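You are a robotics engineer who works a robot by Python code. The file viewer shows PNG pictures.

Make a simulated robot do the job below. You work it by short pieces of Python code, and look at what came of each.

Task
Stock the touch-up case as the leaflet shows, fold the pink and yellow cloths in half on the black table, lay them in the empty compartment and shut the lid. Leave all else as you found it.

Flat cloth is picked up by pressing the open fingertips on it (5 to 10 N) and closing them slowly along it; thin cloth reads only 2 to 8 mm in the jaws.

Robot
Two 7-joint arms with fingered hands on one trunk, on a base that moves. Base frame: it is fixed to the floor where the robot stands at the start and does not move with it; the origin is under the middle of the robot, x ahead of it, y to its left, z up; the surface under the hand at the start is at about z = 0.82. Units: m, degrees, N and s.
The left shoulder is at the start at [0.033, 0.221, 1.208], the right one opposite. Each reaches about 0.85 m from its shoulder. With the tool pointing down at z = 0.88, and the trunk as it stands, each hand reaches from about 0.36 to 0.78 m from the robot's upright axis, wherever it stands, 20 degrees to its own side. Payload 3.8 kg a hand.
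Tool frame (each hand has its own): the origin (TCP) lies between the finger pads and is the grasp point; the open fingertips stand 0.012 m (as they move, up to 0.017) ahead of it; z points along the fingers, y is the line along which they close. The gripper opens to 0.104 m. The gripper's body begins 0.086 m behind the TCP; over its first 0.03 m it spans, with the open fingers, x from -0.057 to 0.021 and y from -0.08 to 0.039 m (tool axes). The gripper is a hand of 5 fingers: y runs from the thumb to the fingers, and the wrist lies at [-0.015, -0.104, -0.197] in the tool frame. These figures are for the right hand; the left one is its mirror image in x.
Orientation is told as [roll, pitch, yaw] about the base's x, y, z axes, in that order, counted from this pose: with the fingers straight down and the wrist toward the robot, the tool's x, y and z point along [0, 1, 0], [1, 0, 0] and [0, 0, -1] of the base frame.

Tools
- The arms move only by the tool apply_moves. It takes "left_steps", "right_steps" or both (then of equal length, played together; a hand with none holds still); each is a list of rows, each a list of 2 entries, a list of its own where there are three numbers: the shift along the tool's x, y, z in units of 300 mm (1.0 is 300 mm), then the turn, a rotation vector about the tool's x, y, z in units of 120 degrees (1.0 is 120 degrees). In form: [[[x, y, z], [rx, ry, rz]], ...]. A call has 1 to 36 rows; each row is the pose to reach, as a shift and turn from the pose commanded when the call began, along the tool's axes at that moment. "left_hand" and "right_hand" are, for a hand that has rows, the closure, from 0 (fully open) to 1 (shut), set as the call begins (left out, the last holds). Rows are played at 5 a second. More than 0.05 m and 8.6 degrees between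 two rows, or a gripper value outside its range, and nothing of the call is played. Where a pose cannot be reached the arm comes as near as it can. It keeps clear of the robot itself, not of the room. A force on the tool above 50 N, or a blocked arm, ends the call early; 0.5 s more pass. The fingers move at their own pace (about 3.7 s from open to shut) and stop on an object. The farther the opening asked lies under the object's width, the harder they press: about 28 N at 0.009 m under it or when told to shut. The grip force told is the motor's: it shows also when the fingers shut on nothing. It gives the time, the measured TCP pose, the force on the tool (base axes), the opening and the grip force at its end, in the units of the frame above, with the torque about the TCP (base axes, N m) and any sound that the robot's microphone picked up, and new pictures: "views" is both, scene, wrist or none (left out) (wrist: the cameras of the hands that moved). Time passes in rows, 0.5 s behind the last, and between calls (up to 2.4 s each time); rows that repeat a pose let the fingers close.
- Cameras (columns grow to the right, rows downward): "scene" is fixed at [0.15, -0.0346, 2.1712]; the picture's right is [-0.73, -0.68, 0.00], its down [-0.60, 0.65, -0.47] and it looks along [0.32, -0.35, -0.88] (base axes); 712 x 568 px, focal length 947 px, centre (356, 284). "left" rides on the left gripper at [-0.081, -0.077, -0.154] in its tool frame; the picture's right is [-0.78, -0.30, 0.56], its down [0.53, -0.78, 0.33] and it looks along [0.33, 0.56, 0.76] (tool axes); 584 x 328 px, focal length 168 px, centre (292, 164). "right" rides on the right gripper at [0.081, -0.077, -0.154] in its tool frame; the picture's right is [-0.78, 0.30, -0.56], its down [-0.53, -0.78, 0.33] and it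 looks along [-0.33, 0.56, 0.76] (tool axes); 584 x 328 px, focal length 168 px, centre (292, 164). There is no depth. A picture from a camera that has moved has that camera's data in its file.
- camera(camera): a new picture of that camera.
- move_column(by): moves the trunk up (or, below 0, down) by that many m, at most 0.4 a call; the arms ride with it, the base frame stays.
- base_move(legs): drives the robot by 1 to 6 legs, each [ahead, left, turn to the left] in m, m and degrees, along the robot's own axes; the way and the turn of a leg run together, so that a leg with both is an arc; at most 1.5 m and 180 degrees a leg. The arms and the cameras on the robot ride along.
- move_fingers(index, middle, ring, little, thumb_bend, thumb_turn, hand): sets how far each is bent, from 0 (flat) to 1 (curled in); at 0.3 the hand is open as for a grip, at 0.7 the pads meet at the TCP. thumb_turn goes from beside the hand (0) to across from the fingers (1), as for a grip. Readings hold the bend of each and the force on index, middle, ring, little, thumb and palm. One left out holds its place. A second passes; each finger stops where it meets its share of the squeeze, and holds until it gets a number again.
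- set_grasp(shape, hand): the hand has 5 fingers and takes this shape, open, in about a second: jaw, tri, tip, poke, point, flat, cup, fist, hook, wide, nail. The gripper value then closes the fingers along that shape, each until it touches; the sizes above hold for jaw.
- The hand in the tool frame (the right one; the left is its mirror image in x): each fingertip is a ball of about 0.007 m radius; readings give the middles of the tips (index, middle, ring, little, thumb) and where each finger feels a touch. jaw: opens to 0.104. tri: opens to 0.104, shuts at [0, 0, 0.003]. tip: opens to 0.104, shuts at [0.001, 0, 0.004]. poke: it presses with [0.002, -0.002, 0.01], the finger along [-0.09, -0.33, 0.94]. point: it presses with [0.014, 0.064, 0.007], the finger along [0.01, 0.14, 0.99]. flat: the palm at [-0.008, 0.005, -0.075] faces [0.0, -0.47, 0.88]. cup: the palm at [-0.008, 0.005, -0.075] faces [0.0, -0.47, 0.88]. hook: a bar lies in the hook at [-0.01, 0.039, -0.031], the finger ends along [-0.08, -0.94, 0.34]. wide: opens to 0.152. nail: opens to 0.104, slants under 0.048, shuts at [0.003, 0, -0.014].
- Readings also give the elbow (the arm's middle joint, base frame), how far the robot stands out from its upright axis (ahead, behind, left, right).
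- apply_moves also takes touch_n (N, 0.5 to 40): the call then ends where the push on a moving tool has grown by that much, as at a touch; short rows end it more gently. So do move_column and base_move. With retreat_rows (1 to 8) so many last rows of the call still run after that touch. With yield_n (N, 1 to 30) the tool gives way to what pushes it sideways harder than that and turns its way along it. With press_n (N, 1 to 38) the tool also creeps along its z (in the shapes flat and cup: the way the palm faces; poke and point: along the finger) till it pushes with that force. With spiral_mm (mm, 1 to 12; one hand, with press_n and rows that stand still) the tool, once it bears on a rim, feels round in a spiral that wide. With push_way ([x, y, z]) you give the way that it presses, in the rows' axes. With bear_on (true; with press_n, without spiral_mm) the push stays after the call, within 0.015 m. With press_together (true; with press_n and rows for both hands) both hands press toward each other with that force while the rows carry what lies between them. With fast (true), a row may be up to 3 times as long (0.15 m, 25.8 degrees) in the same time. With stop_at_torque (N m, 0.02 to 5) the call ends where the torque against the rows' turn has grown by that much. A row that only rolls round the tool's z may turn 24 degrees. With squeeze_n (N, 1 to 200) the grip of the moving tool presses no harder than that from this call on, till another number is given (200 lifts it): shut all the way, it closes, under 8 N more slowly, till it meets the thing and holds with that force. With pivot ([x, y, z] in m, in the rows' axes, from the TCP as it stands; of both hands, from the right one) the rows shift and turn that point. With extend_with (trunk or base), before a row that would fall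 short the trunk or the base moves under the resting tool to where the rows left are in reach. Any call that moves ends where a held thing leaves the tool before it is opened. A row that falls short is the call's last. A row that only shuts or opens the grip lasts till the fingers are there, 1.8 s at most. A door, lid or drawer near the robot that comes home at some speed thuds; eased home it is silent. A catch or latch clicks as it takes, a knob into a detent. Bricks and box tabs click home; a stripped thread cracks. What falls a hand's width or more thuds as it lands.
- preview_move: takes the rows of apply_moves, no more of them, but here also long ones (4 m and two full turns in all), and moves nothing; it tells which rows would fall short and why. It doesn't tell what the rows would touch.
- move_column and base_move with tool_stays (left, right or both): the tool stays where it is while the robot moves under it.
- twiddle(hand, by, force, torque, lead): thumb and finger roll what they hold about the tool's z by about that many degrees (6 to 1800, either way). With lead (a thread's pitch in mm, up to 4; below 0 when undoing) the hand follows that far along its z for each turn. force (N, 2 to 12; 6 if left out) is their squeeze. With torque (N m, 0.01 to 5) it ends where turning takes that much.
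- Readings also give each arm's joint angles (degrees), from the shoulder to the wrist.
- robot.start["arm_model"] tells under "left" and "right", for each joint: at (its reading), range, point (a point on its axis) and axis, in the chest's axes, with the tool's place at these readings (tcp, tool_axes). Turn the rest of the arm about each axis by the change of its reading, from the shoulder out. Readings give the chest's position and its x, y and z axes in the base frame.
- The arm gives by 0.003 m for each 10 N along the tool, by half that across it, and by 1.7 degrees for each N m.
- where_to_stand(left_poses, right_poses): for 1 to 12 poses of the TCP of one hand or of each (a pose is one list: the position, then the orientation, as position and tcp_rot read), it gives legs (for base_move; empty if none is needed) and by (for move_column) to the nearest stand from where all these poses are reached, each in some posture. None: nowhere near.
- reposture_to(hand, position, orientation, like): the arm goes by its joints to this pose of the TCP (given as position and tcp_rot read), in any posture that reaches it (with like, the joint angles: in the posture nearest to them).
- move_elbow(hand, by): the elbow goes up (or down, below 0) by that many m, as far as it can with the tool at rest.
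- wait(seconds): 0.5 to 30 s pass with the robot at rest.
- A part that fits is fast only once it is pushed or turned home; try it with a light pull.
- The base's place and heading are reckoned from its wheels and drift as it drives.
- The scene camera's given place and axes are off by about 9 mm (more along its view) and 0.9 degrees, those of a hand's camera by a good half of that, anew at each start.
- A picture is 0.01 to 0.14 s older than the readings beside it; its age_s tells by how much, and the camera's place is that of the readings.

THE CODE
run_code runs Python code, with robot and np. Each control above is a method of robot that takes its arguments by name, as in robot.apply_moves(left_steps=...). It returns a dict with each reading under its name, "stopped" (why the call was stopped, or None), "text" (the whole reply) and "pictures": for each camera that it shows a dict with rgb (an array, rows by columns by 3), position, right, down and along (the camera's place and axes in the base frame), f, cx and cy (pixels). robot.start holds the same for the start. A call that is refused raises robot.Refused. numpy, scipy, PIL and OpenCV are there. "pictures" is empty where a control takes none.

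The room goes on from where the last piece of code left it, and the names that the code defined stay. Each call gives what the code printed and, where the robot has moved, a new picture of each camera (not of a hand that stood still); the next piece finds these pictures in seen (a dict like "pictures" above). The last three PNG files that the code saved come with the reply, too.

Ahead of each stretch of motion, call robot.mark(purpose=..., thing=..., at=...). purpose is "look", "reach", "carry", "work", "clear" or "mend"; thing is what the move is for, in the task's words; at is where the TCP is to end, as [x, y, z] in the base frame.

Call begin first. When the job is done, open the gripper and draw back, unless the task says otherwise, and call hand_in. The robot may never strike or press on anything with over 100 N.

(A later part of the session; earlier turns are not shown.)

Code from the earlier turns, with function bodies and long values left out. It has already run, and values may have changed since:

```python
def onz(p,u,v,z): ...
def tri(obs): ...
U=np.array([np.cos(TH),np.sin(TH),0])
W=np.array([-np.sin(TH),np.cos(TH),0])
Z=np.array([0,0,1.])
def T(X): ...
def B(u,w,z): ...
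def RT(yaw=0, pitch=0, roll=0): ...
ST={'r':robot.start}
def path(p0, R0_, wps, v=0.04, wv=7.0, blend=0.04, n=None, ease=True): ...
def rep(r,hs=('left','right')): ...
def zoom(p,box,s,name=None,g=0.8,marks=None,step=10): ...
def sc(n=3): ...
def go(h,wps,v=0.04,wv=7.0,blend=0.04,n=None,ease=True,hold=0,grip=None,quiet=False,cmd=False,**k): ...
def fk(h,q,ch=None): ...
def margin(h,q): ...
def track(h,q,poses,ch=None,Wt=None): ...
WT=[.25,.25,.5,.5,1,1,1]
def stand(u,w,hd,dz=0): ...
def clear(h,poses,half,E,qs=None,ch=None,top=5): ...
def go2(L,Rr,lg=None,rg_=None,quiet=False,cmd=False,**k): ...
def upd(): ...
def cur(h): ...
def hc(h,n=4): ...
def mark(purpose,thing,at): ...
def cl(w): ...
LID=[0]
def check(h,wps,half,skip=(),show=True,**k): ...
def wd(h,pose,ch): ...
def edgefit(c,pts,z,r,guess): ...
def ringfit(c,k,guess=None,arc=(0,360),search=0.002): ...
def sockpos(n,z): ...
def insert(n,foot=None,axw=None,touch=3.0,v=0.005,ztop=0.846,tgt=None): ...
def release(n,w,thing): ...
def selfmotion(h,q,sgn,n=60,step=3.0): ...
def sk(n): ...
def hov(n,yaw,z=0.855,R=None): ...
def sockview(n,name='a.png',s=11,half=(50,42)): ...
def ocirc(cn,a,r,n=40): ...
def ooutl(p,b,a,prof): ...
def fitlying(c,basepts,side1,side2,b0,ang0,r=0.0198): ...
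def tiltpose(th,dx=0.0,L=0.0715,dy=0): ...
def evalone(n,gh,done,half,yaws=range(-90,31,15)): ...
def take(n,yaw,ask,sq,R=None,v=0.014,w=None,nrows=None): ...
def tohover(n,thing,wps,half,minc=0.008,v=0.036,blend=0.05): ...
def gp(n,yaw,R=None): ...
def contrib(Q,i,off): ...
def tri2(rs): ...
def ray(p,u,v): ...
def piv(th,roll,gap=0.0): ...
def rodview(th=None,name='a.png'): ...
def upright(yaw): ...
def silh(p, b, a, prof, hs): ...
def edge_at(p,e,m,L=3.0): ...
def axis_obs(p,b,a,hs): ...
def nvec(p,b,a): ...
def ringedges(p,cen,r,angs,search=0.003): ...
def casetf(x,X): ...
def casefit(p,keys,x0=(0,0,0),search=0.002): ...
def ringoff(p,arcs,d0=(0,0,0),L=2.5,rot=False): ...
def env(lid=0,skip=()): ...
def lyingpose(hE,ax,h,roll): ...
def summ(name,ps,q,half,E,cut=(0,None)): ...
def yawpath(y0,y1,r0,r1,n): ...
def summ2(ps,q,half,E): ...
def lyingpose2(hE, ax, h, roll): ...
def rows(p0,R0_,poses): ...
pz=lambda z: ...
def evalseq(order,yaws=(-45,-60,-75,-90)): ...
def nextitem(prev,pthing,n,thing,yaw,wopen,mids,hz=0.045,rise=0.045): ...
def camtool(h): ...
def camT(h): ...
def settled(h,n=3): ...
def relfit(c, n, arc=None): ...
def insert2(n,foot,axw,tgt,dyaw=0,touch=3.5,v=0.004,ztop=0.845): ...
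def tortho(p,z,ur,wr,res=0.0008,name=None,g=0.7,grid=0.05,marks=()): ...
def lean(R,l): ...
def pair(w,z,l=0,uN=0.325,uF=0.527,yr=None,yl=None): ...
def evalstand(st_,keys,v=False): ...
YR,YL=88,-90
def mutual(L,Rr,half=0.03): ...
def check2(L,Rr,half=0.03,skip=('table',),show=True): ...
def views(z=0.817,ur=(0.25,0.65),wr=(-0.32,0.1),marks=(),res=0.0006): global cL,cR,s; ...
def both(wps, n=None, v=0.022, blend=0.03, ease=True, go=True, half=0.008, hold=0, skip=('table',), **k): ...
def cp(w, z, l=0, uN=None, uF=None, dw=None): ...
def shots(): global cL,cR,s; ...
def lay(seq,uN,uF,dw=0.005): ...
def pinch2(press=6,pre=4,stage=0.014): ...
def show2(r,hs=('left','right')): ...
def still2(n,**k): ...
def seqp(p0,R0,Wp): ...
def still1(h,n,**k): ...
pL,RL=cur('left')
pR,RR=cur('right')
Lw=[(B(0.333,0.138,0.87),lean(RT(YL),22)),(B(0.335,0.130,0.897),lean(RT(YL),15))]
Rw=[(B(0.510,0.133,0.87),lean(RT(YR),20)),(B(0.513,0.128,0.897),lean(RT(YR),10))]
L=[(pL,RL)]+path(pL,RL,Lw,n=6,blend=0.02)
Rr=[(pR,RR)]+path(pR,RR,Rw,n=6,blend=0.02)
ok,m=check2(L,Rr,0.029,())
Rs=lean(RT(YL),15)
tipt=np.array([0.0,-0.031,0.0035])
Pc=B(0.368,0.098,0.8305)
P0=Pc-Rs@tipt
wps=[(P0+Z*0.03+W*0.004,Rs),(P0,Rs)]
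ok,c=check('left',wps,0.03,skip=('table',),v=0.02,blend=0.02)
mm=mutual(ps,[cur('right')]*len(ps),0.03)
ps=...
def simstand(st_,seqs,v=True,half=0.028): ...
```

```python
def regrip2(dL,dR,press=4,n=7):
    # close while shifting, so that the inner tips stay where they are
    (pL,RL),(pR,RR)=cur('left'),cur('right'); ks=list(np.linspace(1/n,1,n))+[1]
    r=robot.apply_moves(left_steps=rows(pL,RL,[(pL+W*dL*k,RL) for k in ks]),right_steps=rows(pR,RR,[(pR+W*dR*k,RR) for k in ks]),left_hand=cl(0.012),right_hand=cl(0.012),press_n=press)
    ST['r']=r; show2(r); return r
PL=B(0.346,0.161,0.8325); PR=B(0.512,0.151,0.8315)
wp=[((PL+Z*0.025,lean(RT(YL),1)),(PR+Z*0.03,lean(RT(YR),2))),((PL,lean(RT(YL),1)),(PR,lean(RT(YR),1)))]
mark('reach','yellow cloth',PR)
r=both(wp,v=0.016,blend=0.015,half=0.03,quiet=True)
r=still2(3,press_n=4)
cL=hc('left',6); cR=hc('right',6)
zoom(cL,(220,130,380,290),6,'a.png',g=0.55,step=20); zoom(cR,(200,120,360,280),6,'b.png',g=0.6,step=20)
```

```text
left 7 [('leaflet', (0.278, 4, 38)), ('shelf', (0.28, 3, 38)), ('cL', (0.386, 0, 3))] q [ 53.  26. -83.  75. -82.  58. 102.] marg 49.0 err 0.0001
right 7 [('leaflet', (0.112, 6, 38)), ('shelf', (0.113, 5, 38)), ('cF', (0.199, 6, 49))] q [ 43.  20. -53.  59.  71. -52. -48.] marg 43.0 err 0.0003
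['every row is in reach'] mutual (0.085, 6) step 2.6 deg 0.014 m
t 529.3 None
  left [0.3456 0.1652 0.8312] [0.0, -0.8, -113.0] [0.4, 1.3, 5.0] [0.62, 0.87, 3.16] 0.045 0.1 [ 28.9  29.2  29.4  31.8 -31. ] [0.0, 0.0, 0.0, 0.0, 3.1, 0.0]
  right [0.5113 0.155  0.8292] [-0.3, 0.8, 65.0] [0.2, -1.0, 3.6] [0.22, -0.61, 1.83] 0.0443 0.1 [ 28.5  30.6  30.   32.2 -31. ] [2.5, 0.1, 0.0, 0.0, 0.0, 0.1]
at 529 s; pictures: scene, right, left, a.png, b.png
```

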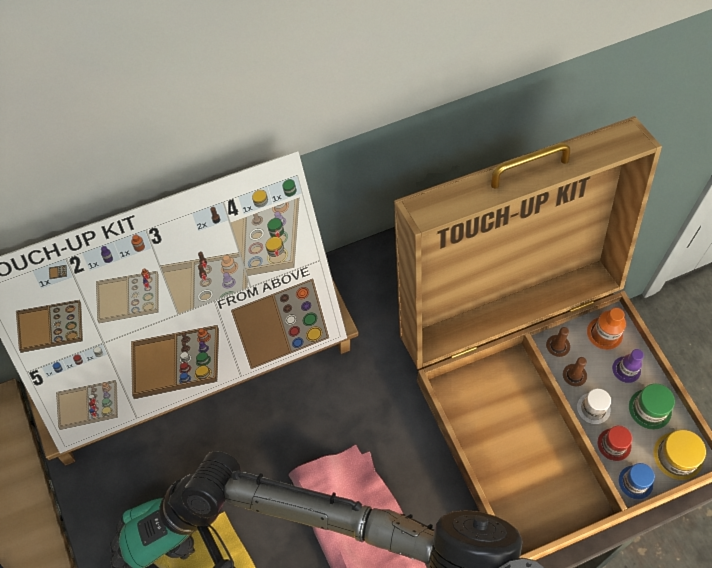

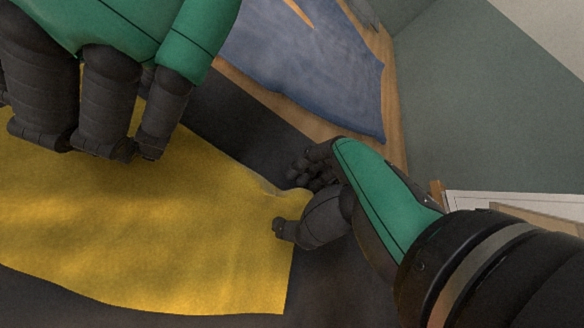

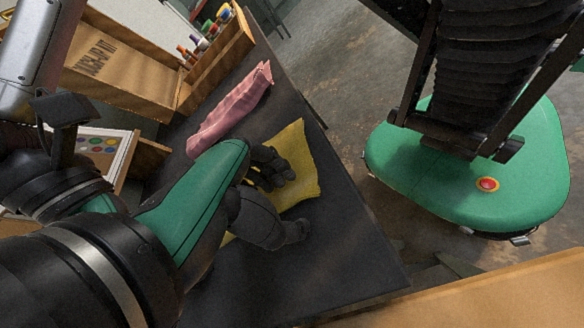

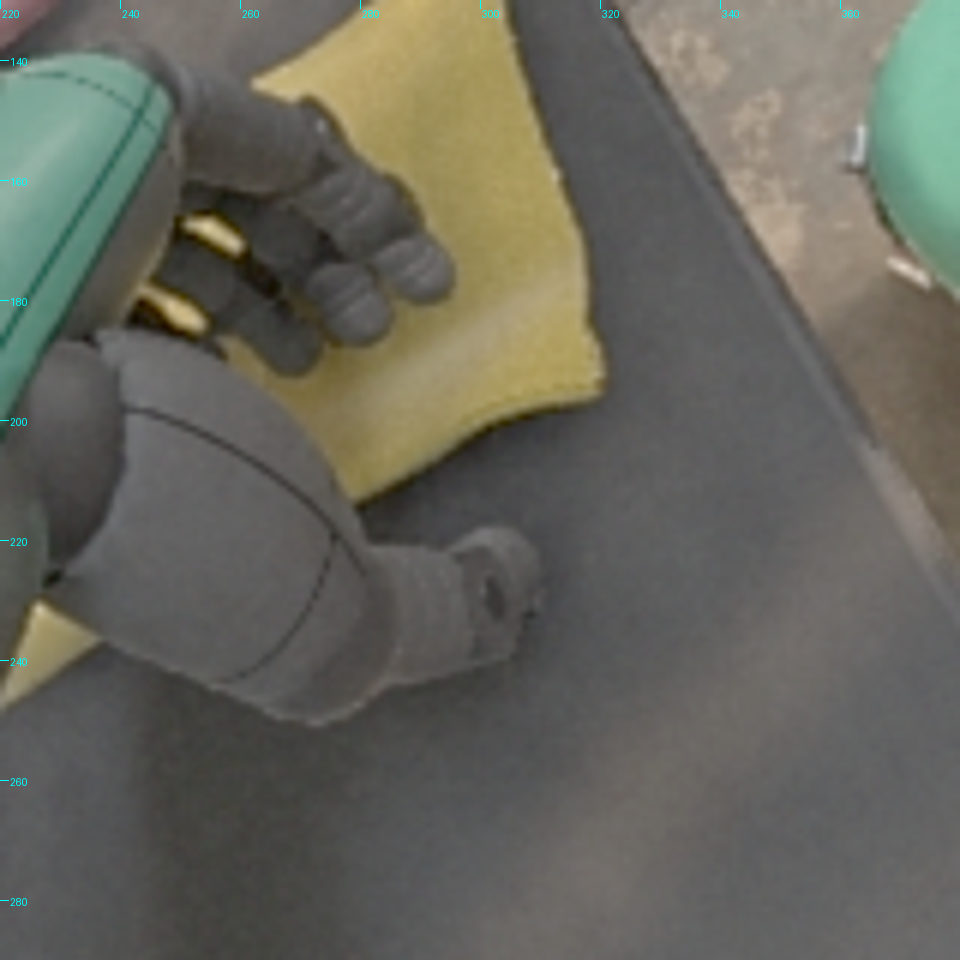

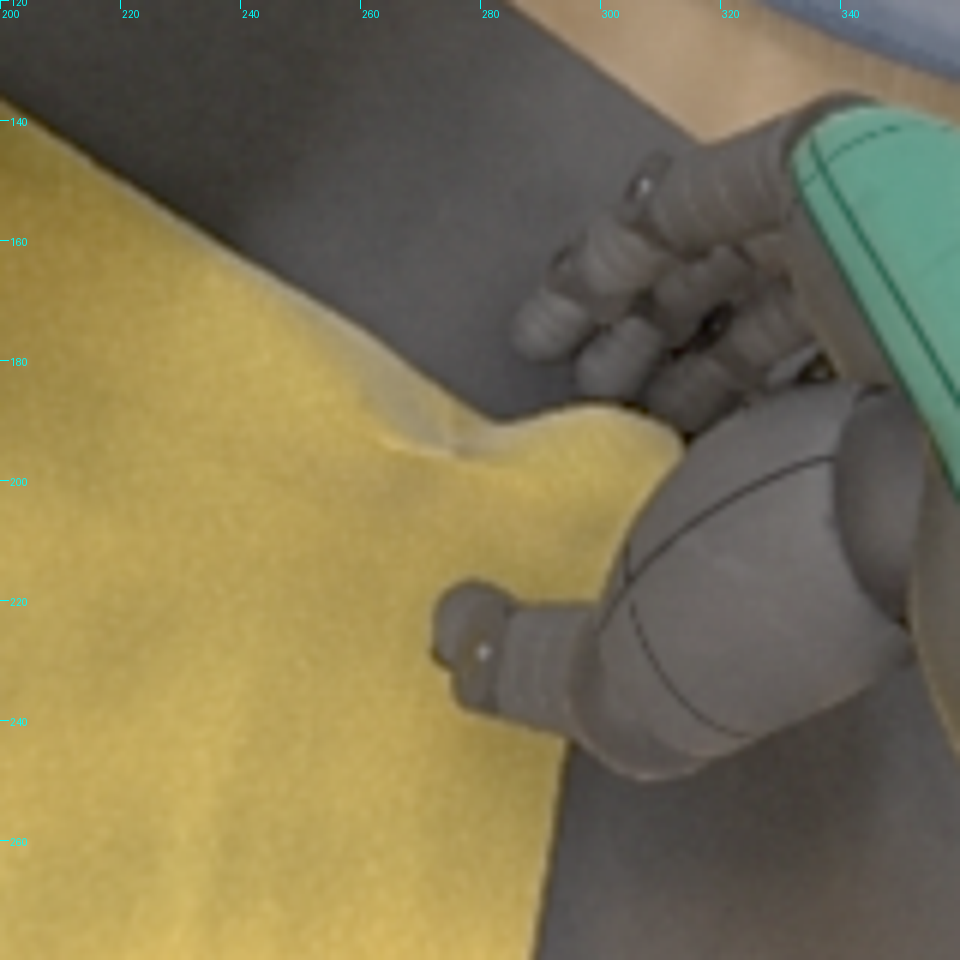

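```python
mark('reach','yellow cloth',PR-W*0.019)
r=regrip2(-0.019,-0.019,press=4)
cL=hc('left',6); cR=hc('right',6)
zoom(cL,(220,110,380,270),6,'a.png',g=0.55,step=20); zoom(cR,(200,120,360,280),6,'b.png',g=0.6,step=20)
tortho(cR,0.82,(0.26,0.60),(-0.02,0.22),0.0004,'c.png',g=0.8,grid=0.05);
```

```text
t 531.4 None
  left [0.3455 0.1465 0.8303] [0.0, -0.8, -113.1] [1.0, 0.9, 3.4] None 0.0077 1.0 [  6.5   8.3   6.4   6.6 -10.1] [0.0, 0.0, 0.1, 0.1, 0.1, 0.0]
  right [0.5116 0.1367 0.8289] [-0.3, 0.8, 65.0] [0.9, 2.0, 4.3] None 0.0053 1.1 [ 9.1  7.9  2.8  4.7 -9.1] [0.0, 0.0, 0.0, 0.1, 0.1, 0.0]
at 531 s; pictures: scene, right, left, a.png, b.png, c.png
```

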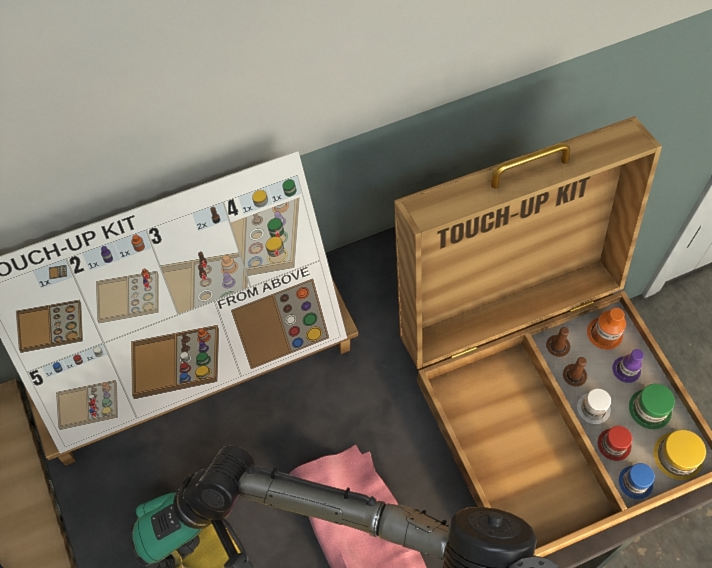

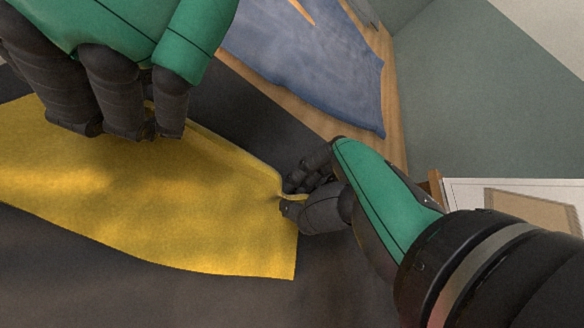

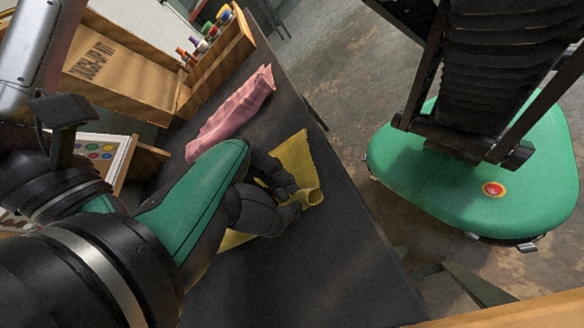

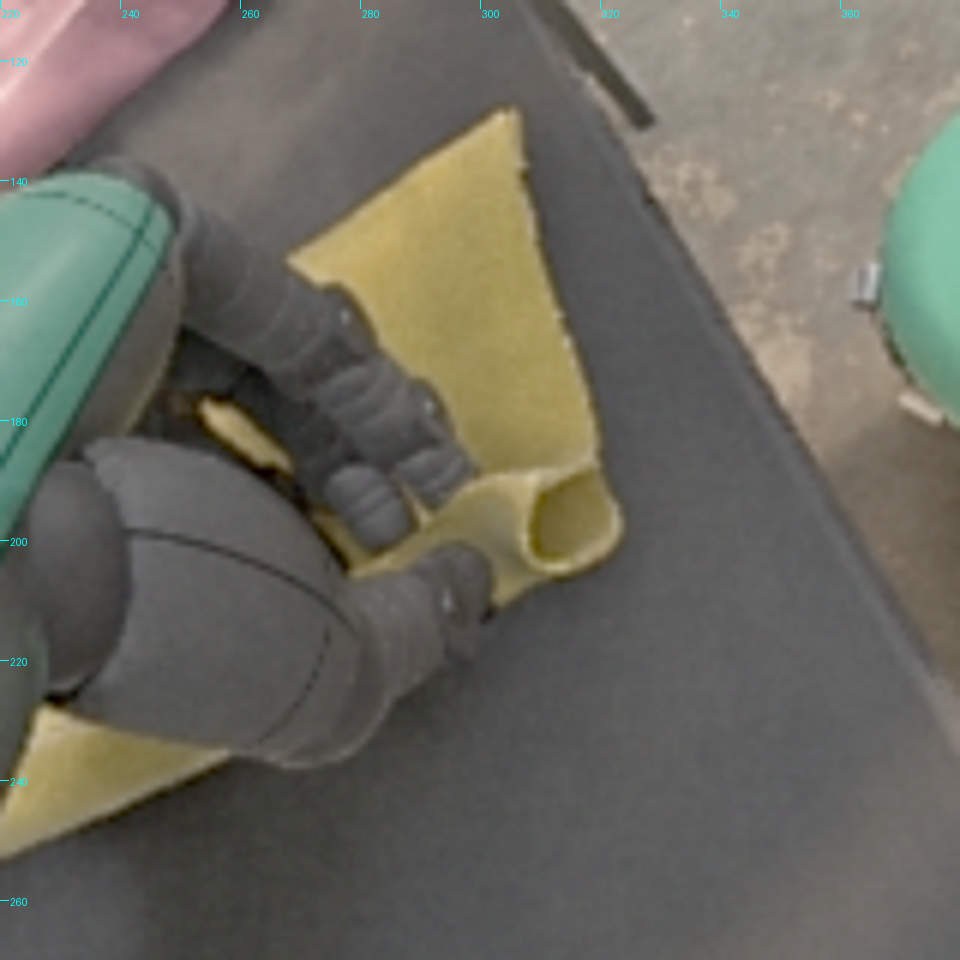

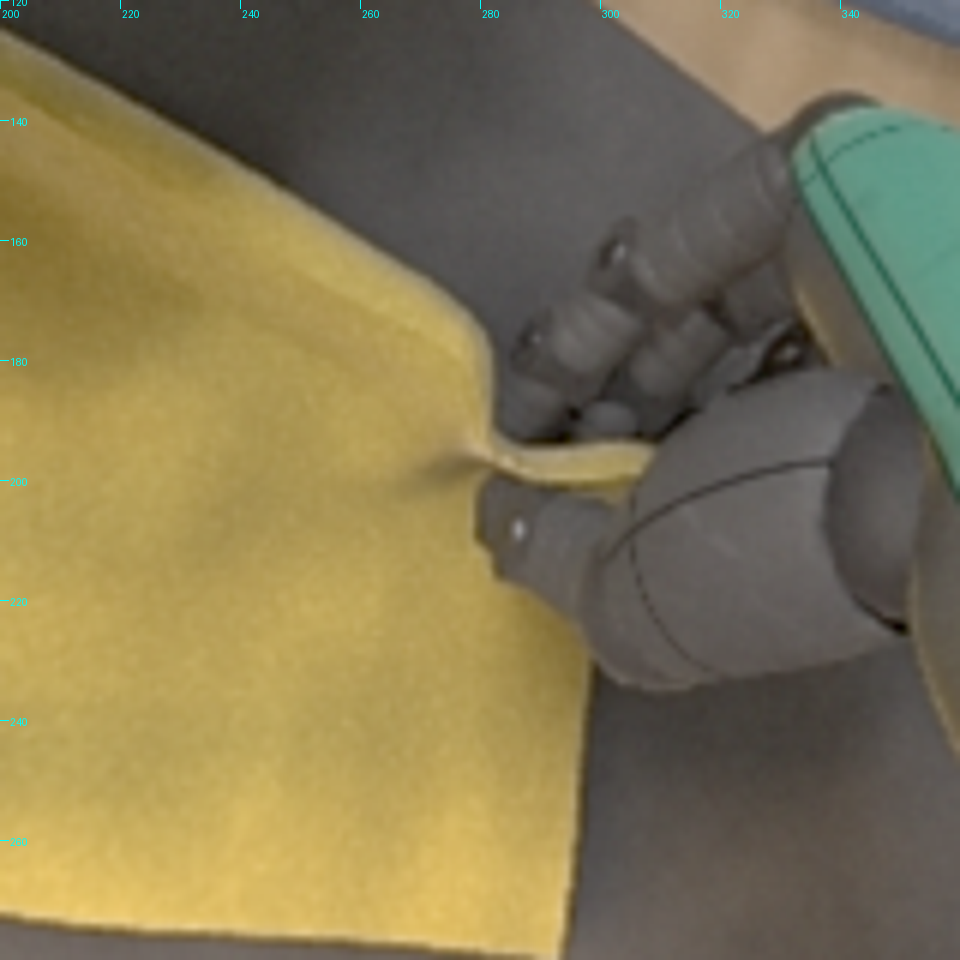

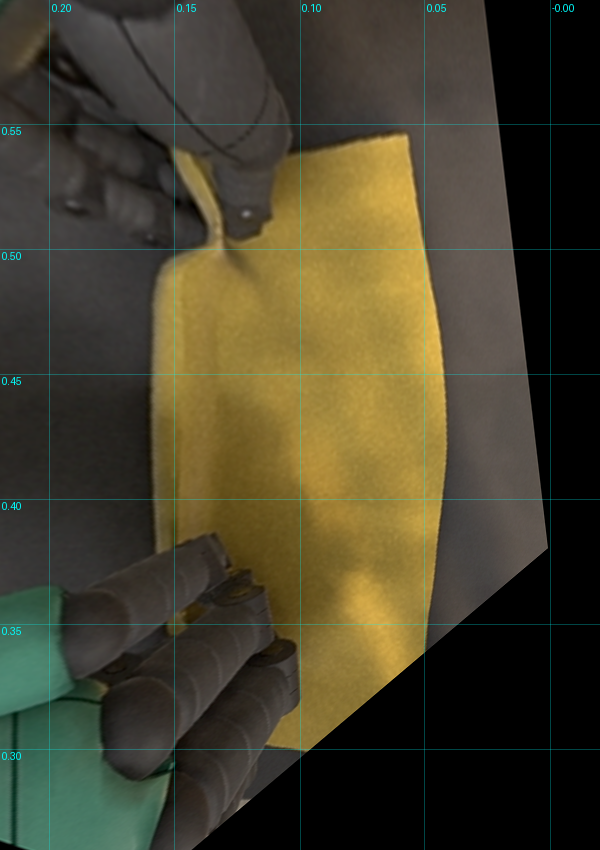

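```python
r=still2(2,press_n=3.5,left_hand=1.0,right_hand=1.0)
wp=lay([(0.128,0.862,1),(0.075,0.925,0),(0.035,0.985,0)],0.347,0.511,0.008)
wp[-1]=cp(0.035,0.985,0,0.362,0.526,0.005)
mark('carry','yellow cloth',wp[-1][1][0])
r=both(wp,v=0.016,blend=0.035,quiet=True); show2(r)
cL=hc('left',5); cR=hc('right',5); s=sc()
zoom(cL,(160,100,440,328),4,'a.png',g=0.65,step=20); zoom(cR,(40,20,360,300),3.6,'b.png',g=0.7,step=20)
```

```text
t 532.5 None
  left [0.3457 0.1461 0.8308] [0.1, -0.8, -113.0] [1.9, 0.1, 3.8] [0.95, 0.93, 3.88] 0.0022 27.7 [ 6.5  6.   3.5  4.  -5.6] [0.1, 0.0, 0.1, 0.0, 0.2, 0.0]
  right [0.5114 0.1361 0.8291] [-0.2, 0.8, 65.1] [0.0, 1.5, 4.9] [-0.27, 1.15, 3.83] 0.0 27.7 [ 8.1  5.2  0.8  2.2 -5.3] [1.3, 0.0, 0.0, 0.1, 0.1, 0.0]
left 14 [('leaflet', (0.278, 2, 38)), ('shelf', (0.28, 2, 38)), ('cL', (0.317, 12, 3))] q [ 62.  16. -77.  90. -92.  68. 132.] marg 39.0 err 0.0003
right 14 [('leaflet', (0.112, 0, 38)), ('shelf', (0.114, 0, 38)), ('cF', (0.183, 4, 49))] q [ 37.  41. -33.  90.  76. -73. -41.] marg 42.0 err 0.0003
['every row is in reach'] mutual (0.082, 13) step 0.2 deg 0.019 m
t 535.9 None
  left [0.3624 0.0415 0.9843] [-0.2, 0.0, -113.0] [0.2, 0.6, 0.1] None 0.0 28.2 [ 6.9  6.1  1.4  3.  -5.6] [0.1, 0.0, 0.0, 0.0, 0.1, 0.1]
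  right [0.5266 0.035  0.9825] [0.1, 0.3, 65.0] [0.0, -0.3, 0.0] None 0.0 28.2 [ 7.3  5.9  0.7  2.2 -4.2] [0.1, 0.0, 0.1, 0.0, 0.0, 0.0]
at 536 s; pictures: scene, right, left, a.png, b.png
```

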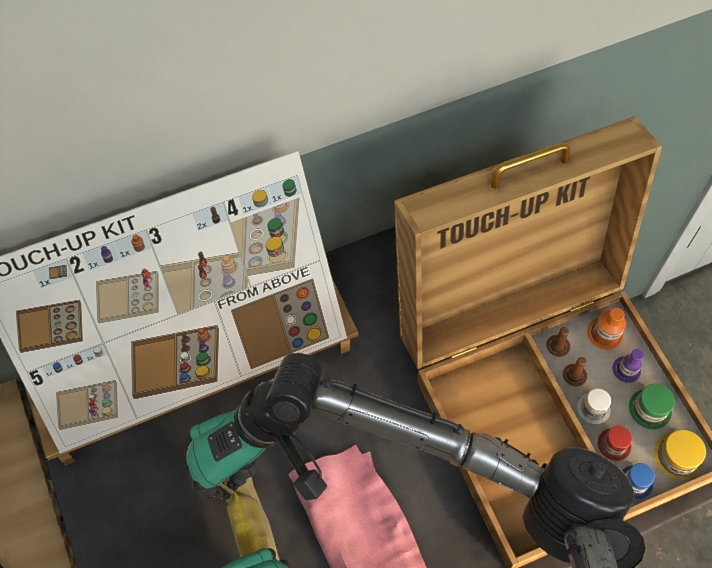

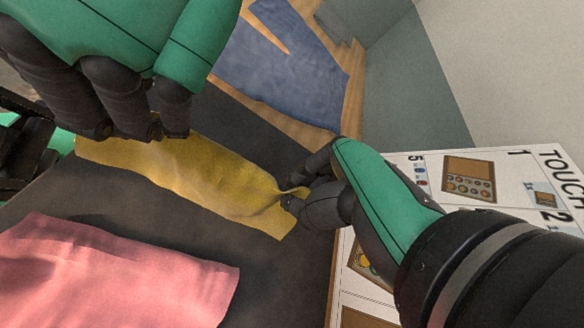

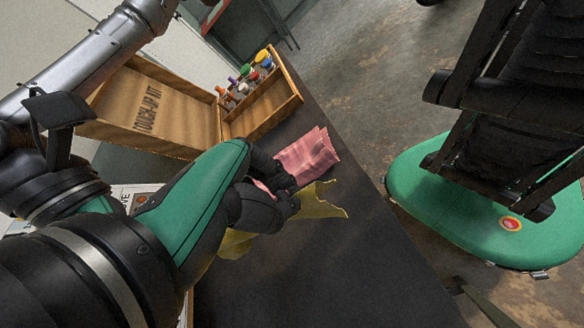

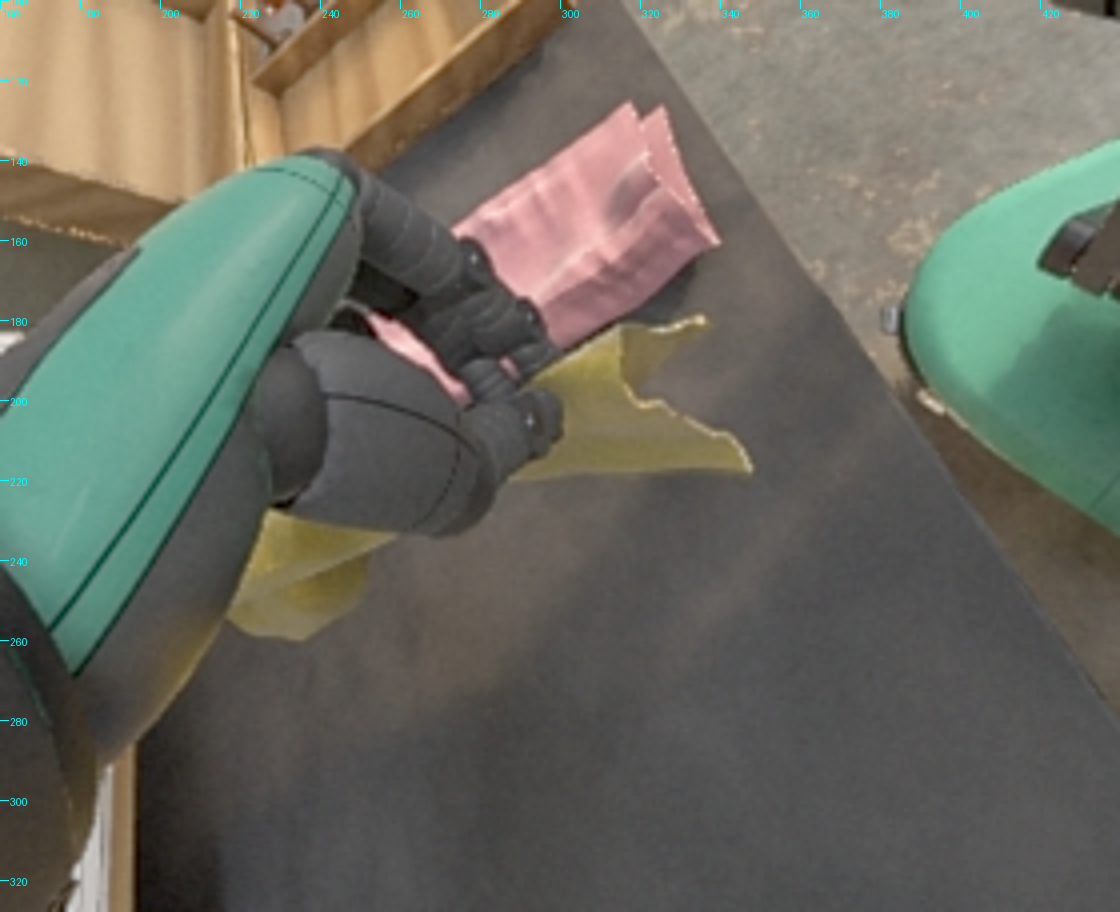

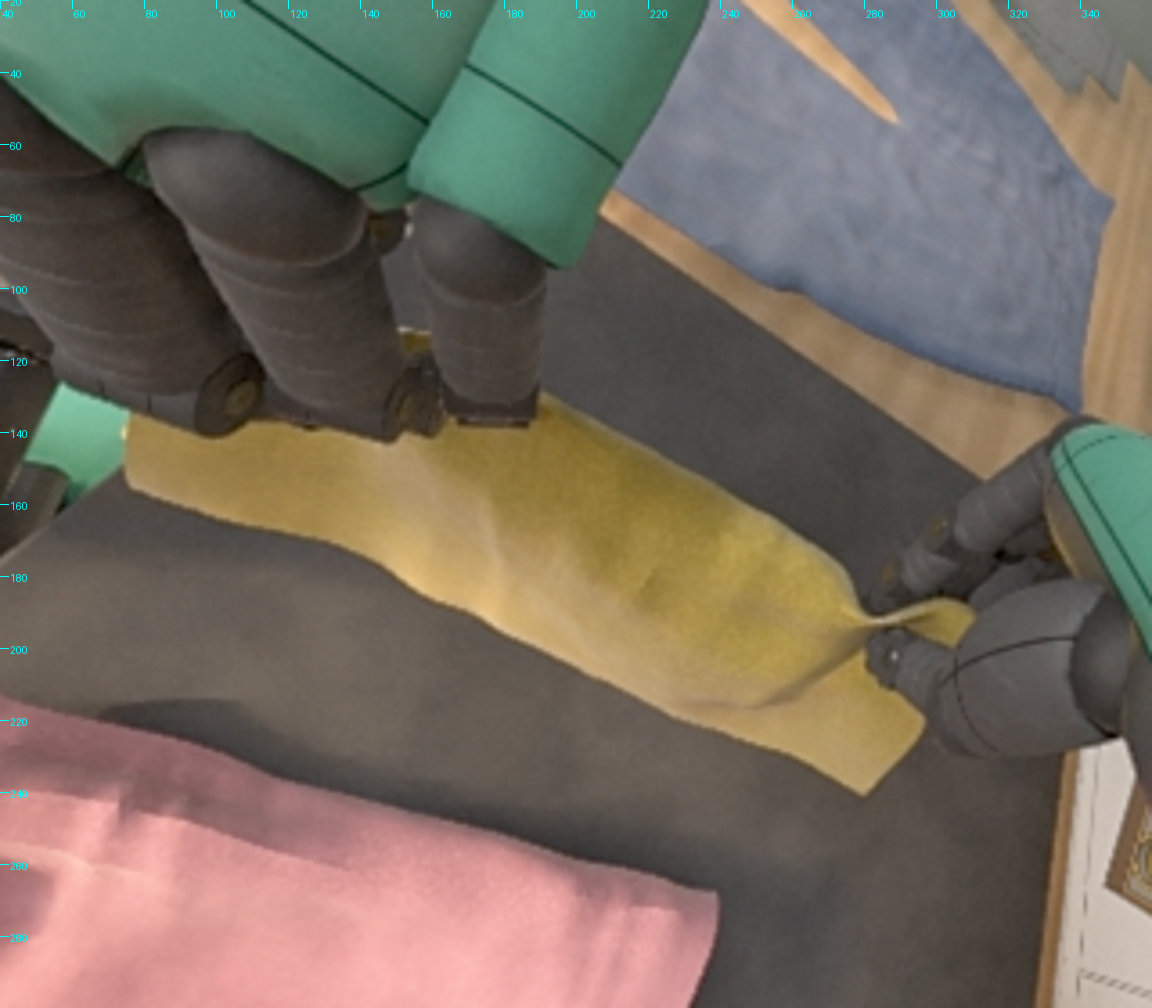

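```python
X,e=tri([(cL,336,179.5),(cR,74.5,139.5)]); print(T(X),e)
X,e=tri([(cL,315.5,181),(cR,75,154)]); print(T(X),e)
for z in (0.84,0.85,0.86,0.87,0.88,0.9): print(z,T(onz(cL,347.5,217.5,z)),T(onz(cL,336,179.5,z)),T(onz(cR,280,240.5,z)),T(onz(cL,235,259,z)))
cL=hc('left',12); zoom(cL,(265,165,355,230),12,'a.png',g=0.55,step=10)
zoom(s,(190,440,330,568),7,'b.png',g=0.7,step=20)
```

```text
[0.3201 0.011  0.9084] [array([ 0.4, -1.9]), array([ 4.7, -0.2])]
[ 0.3415 -0.      0.9258] [array([ 0.8, -5.3]), array([13.8, -1.6])]
0.84 [0.3479 0.0537 0.84  ] [ 0.3344 -0.0162  0.84  ] [0.6063 0.0068 0.84  ] [0.6297 0.0273 0.84  ]
0.85 [0.3456 0.0557 0.85  ] [ 0.3325 -0.0119  0.85  ] [0.6008 0.0052 0.85  ] [0.6181 0.0301 0.85  ]
0.86 [0.3434 0.0577 0.86  ] [ 0.3307 -0.0076  0.86  ] [0.5953 0.0036 0.86  ] [0.6065 0.033  0.86  ]
0.87 [0.3411 0.0597 0.87  ] [ 0.3289 -0.0032  0.87  ] [0.5898 0.002  0.87  ] [0.5948 0.0359 0.87  ]
0.88 [0.3388 0.0617 0.88  ] [0.3271 0.0011 0.88  ] [5.844e-01 4.000e-04 8.800e-01] [0.5832 0.0388 0.88  ]
0.9 [0.3343 0.0657 0.9   ] [0.3234 0.0097 0.9   ] [ 0.5734 -0.0028  0.9   ] [0.5599 0.0445 0.9   ]
at 536 s; pictures: a.png, b.png
```

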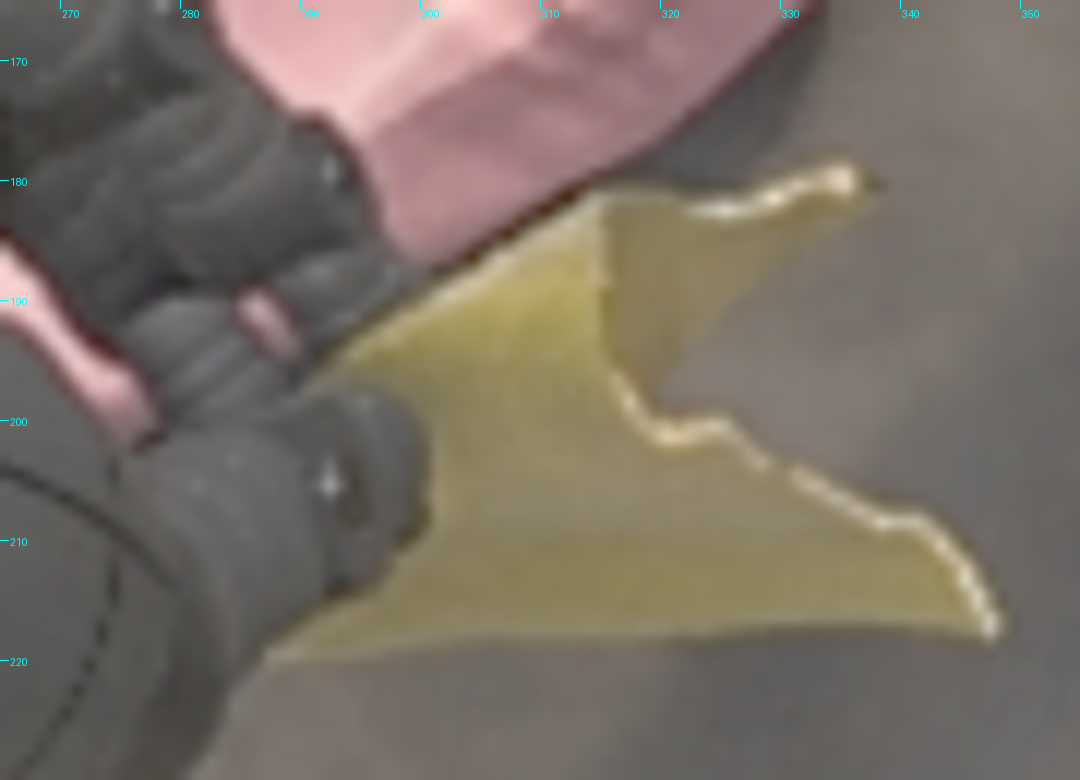

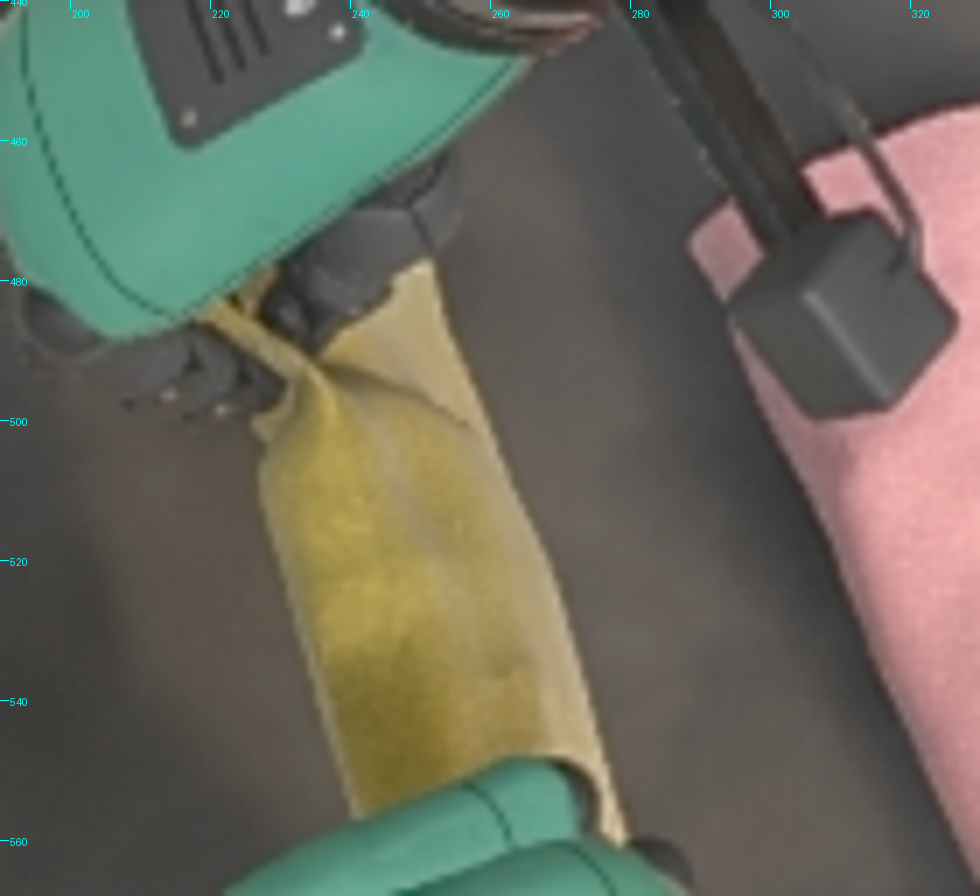

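```python
d=-0.265*W+0.008*U; hd=np.radians(-0.2); leg=[d[0]*np.cos(hd)+d[1]*np.sin(hd),-d[0]*np.sin(hd)+d[1]*np.cos(hd),0]
print(leg)
mark('carry','yellow cloth',cur('right')[0]+d)
r=robot.base_move(legs=[[float(x) for x in leg]]); ST['r']=r; rep(r)
cL=hc('left',6); cR=hc('right',6); s=sc()
box=[np.array([[0.308,-0.292],[0.603,-0.292],[0.603,-0.465],[0.308,-0.465],[0.308,-0.292]])]
tortho(cL,0.853,(0.26,0.66),(-0.66,-0.16),0.0005,'a.png',marks=box); tortho(cR,0.853,(0.26,0.66),(-0.66,-0.16),0.0005,'b.png',marks=box); tortho(s,0.8505,(0.26,0.66),(-0.66,-0.16),0.0005,'c.png',marks=box);
```

```text
[np.float64(-0.0953167251970993), np.float64(-0.2473938598625695), 0]
t 539.3 stopped: None
left T [ 0.3689 -0.2226  0.9846] rpy [-0.2, 0.0, -113.1] F [0.2, 0.5, -0.3] w 0.0 g 27.8 elbow [0.1452 0.1086 1.1888] q [65.2, 16.5, -80.9, 89.6, -87.9, 64.4, 132.1] ff [0.0, 0.0, 0.0, 0.0, 0.1, 0.0]
right T [ 0.5334 -0.229   0.9825] rpy [0.1, 0.1, 64.8] F [0.4, -0.3, 0.1] w 0.0 g 28.2 elbow [ 0.3135 -0.5644  1.1459] q [38.5, 43.5, -37.1, 90.1, 77.9, -70.3, -40.9] ff [0.0, 0.0, 0.1, 0.0, 0.0, 0.0]
    robot x, y, heading: [-0.1011, -0.2337, -0.4]
    chest position: [-0.1264, -0.2328, 1.3098]
at 540 s; pictures: scene, right, left, a.png, b.png, c.png
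```

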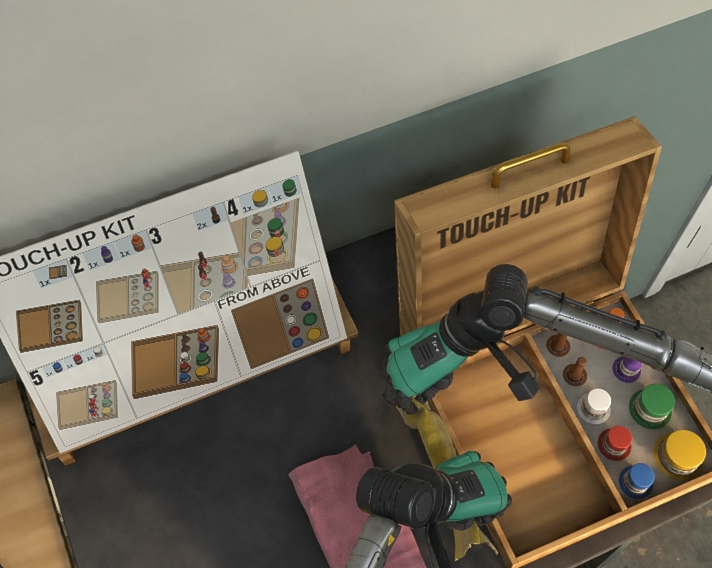

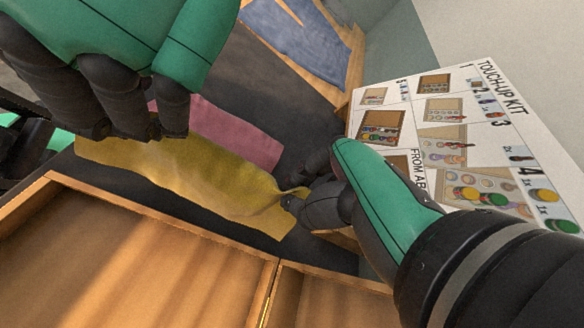

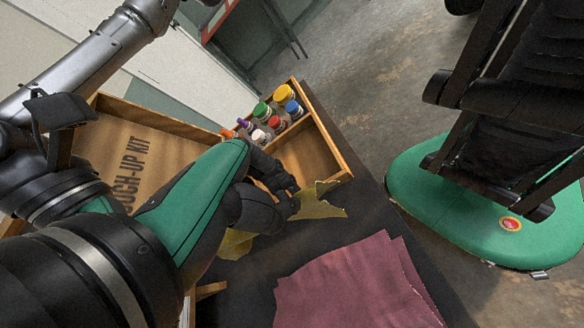

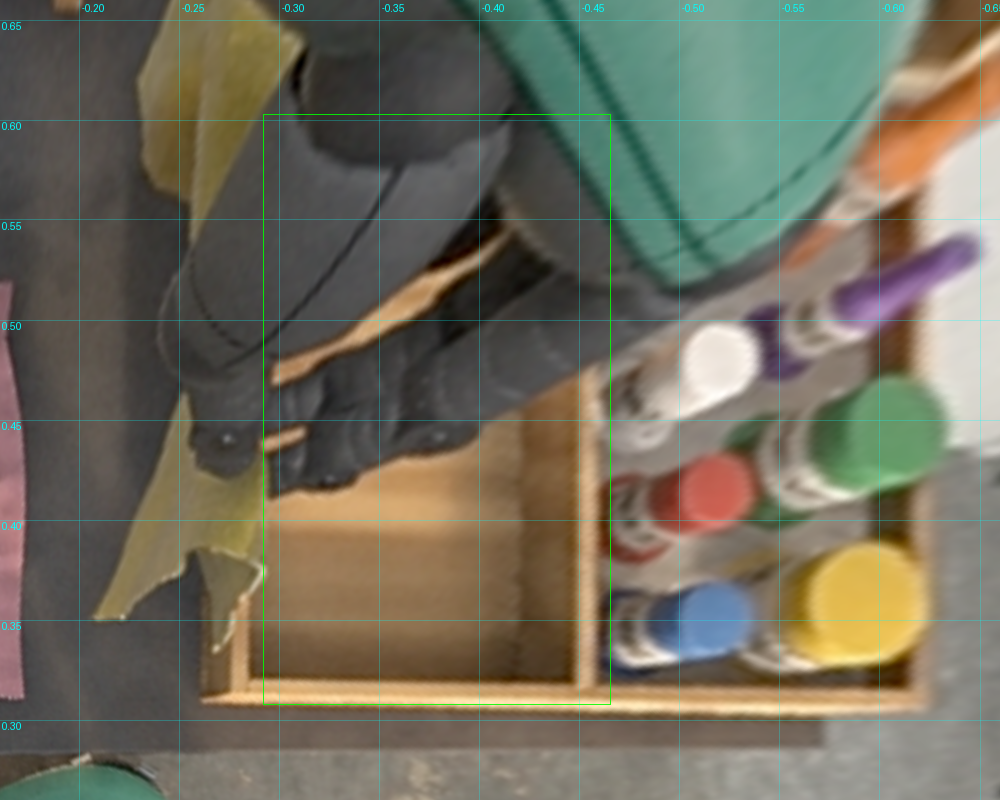

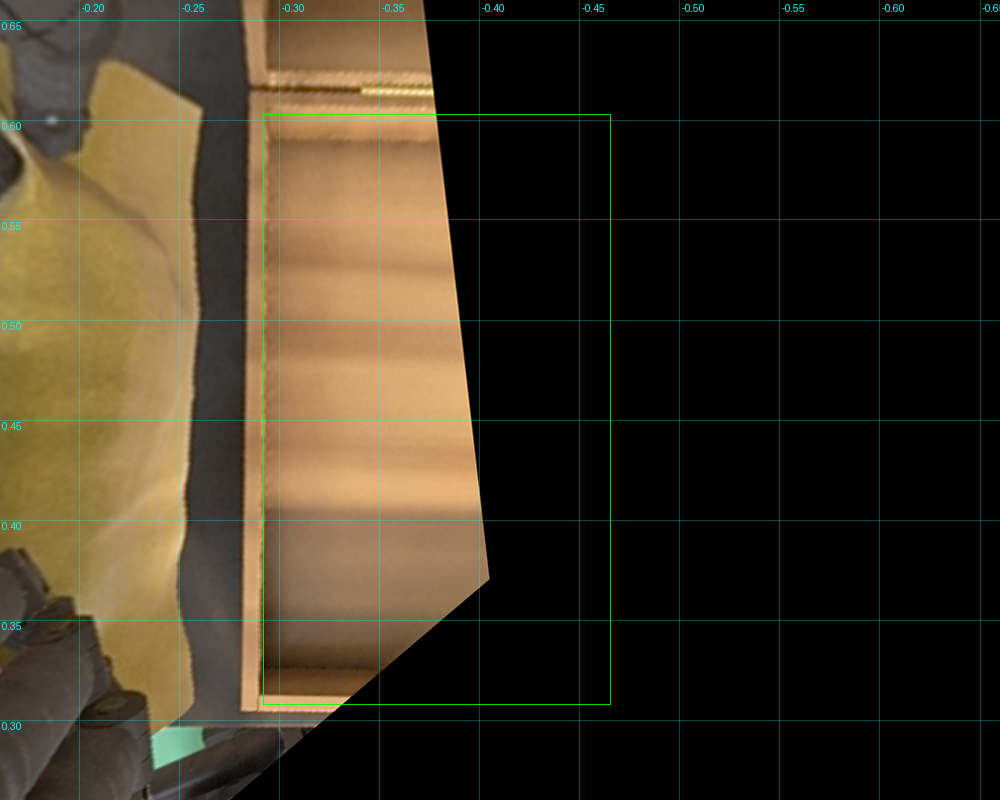

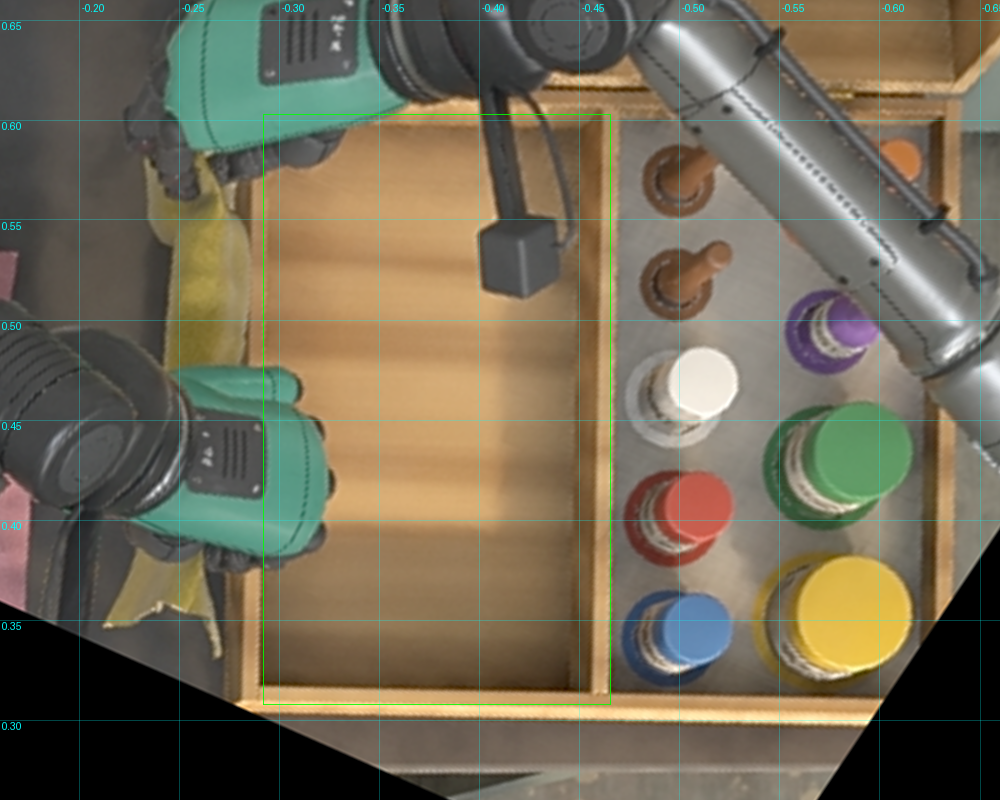

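```python
def cq(wL,wR,zL,zR,l,uN=0.368,uF=0.532):
    return (B(uN,wL+0.007,zL),lean(RT(YL),l)),(B(uF,wR-0.001,zR),lean(RT(YR),l))
wp=[cq(-0.28,-0.28,1.006,0.998,0),cq(-0.365,-0.365,1.0,0.99,0),cq(-0.402,-0.405,0.961,0.947,1),cq(-0.448,-0.445,0.957,0.942,2)]
ok,m=both(wp,v=0.018,blend=0.03,go=False)
if ok and m>0.015:
    mark('carry','yellow cloth',B(0.532,-0.34,0.856))
    r=both(wp,v=0.018,blend=0.03,quiet=True); show2(r)
    cL=hc('left',6); cR=hc('right',6); s=sc()
    zoom(cL,(180,110,420,310),4.5,'a.png',g=0.6,step=20); zoom(cR,(40,60,360,320),3.5,'b.png',g=0.7,step=20); zoom(s,(440,330,700,568),4,'c.png',g=0.7,step=20)
```

```text
left 16 [('blue', (0.079, 15, 0)), ('red', (0.081, 15, 6)), ('div', (0.096, 15, 0))] q [ 63. -18. -89.  63. -94.  54. 140.] marg 5.0 err 0.0003
right 16 [('d2_cap', (0.051, 15, 24)), ('lidL', (0.056, 4, 18)), ('d1_cap', (0.062, 15, 24))] q [ 16.  70. -26.  89. 103. -64. -68.] marg 44.0 err 0.0003
['every row is in reach'] mutual (0.071, 15) step 0.4 deg 0.018 m
left 16 [('blue', (0.079, 15, 0)), ('red', (0.081, 15, 6)), ('div', (0.096, 15, 0))] q [ 63. -18. -89.  63. -94.  54. 140.] marg 5.0 err 0.0003
right 16 [('d2_cap', (0.051, 15, 24)), ('lidL', (0.056, 4, 18)), ('d1_cap', (0.062, 15, 24))] q [ 16.  70. -26.  89. 103. -64. -68.] marg 44.0 err 0.0003
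['every row is in reach'] mutual (0.071, 15) step 0.4 deg 0.018 m
t 544.0 None
  left [ 0.3673 -0.4369  0.9571] [0.1, -1.9, -113.1] [0.1, 0.6, -0.2] None 0.0 27.8 [ 6.9  6.1  1.4  3.  -5.6] [0.0, 0.0, 0.1, 0.0, 0.0, 0.0]
  right [ 0.532  -0.4416  0.9419] [-0.3, 2.0, 65.2] [0.3, -0.4, 0.0] None 0.0 27.6 [ 7.3  5.9  0.7  2.2 -4.2] [0.0, 0.1, 0.0, 0.0, 0.0, 0.0]
at 544 s; pictures: scene, right, left, a.png, b.png, c.png
```

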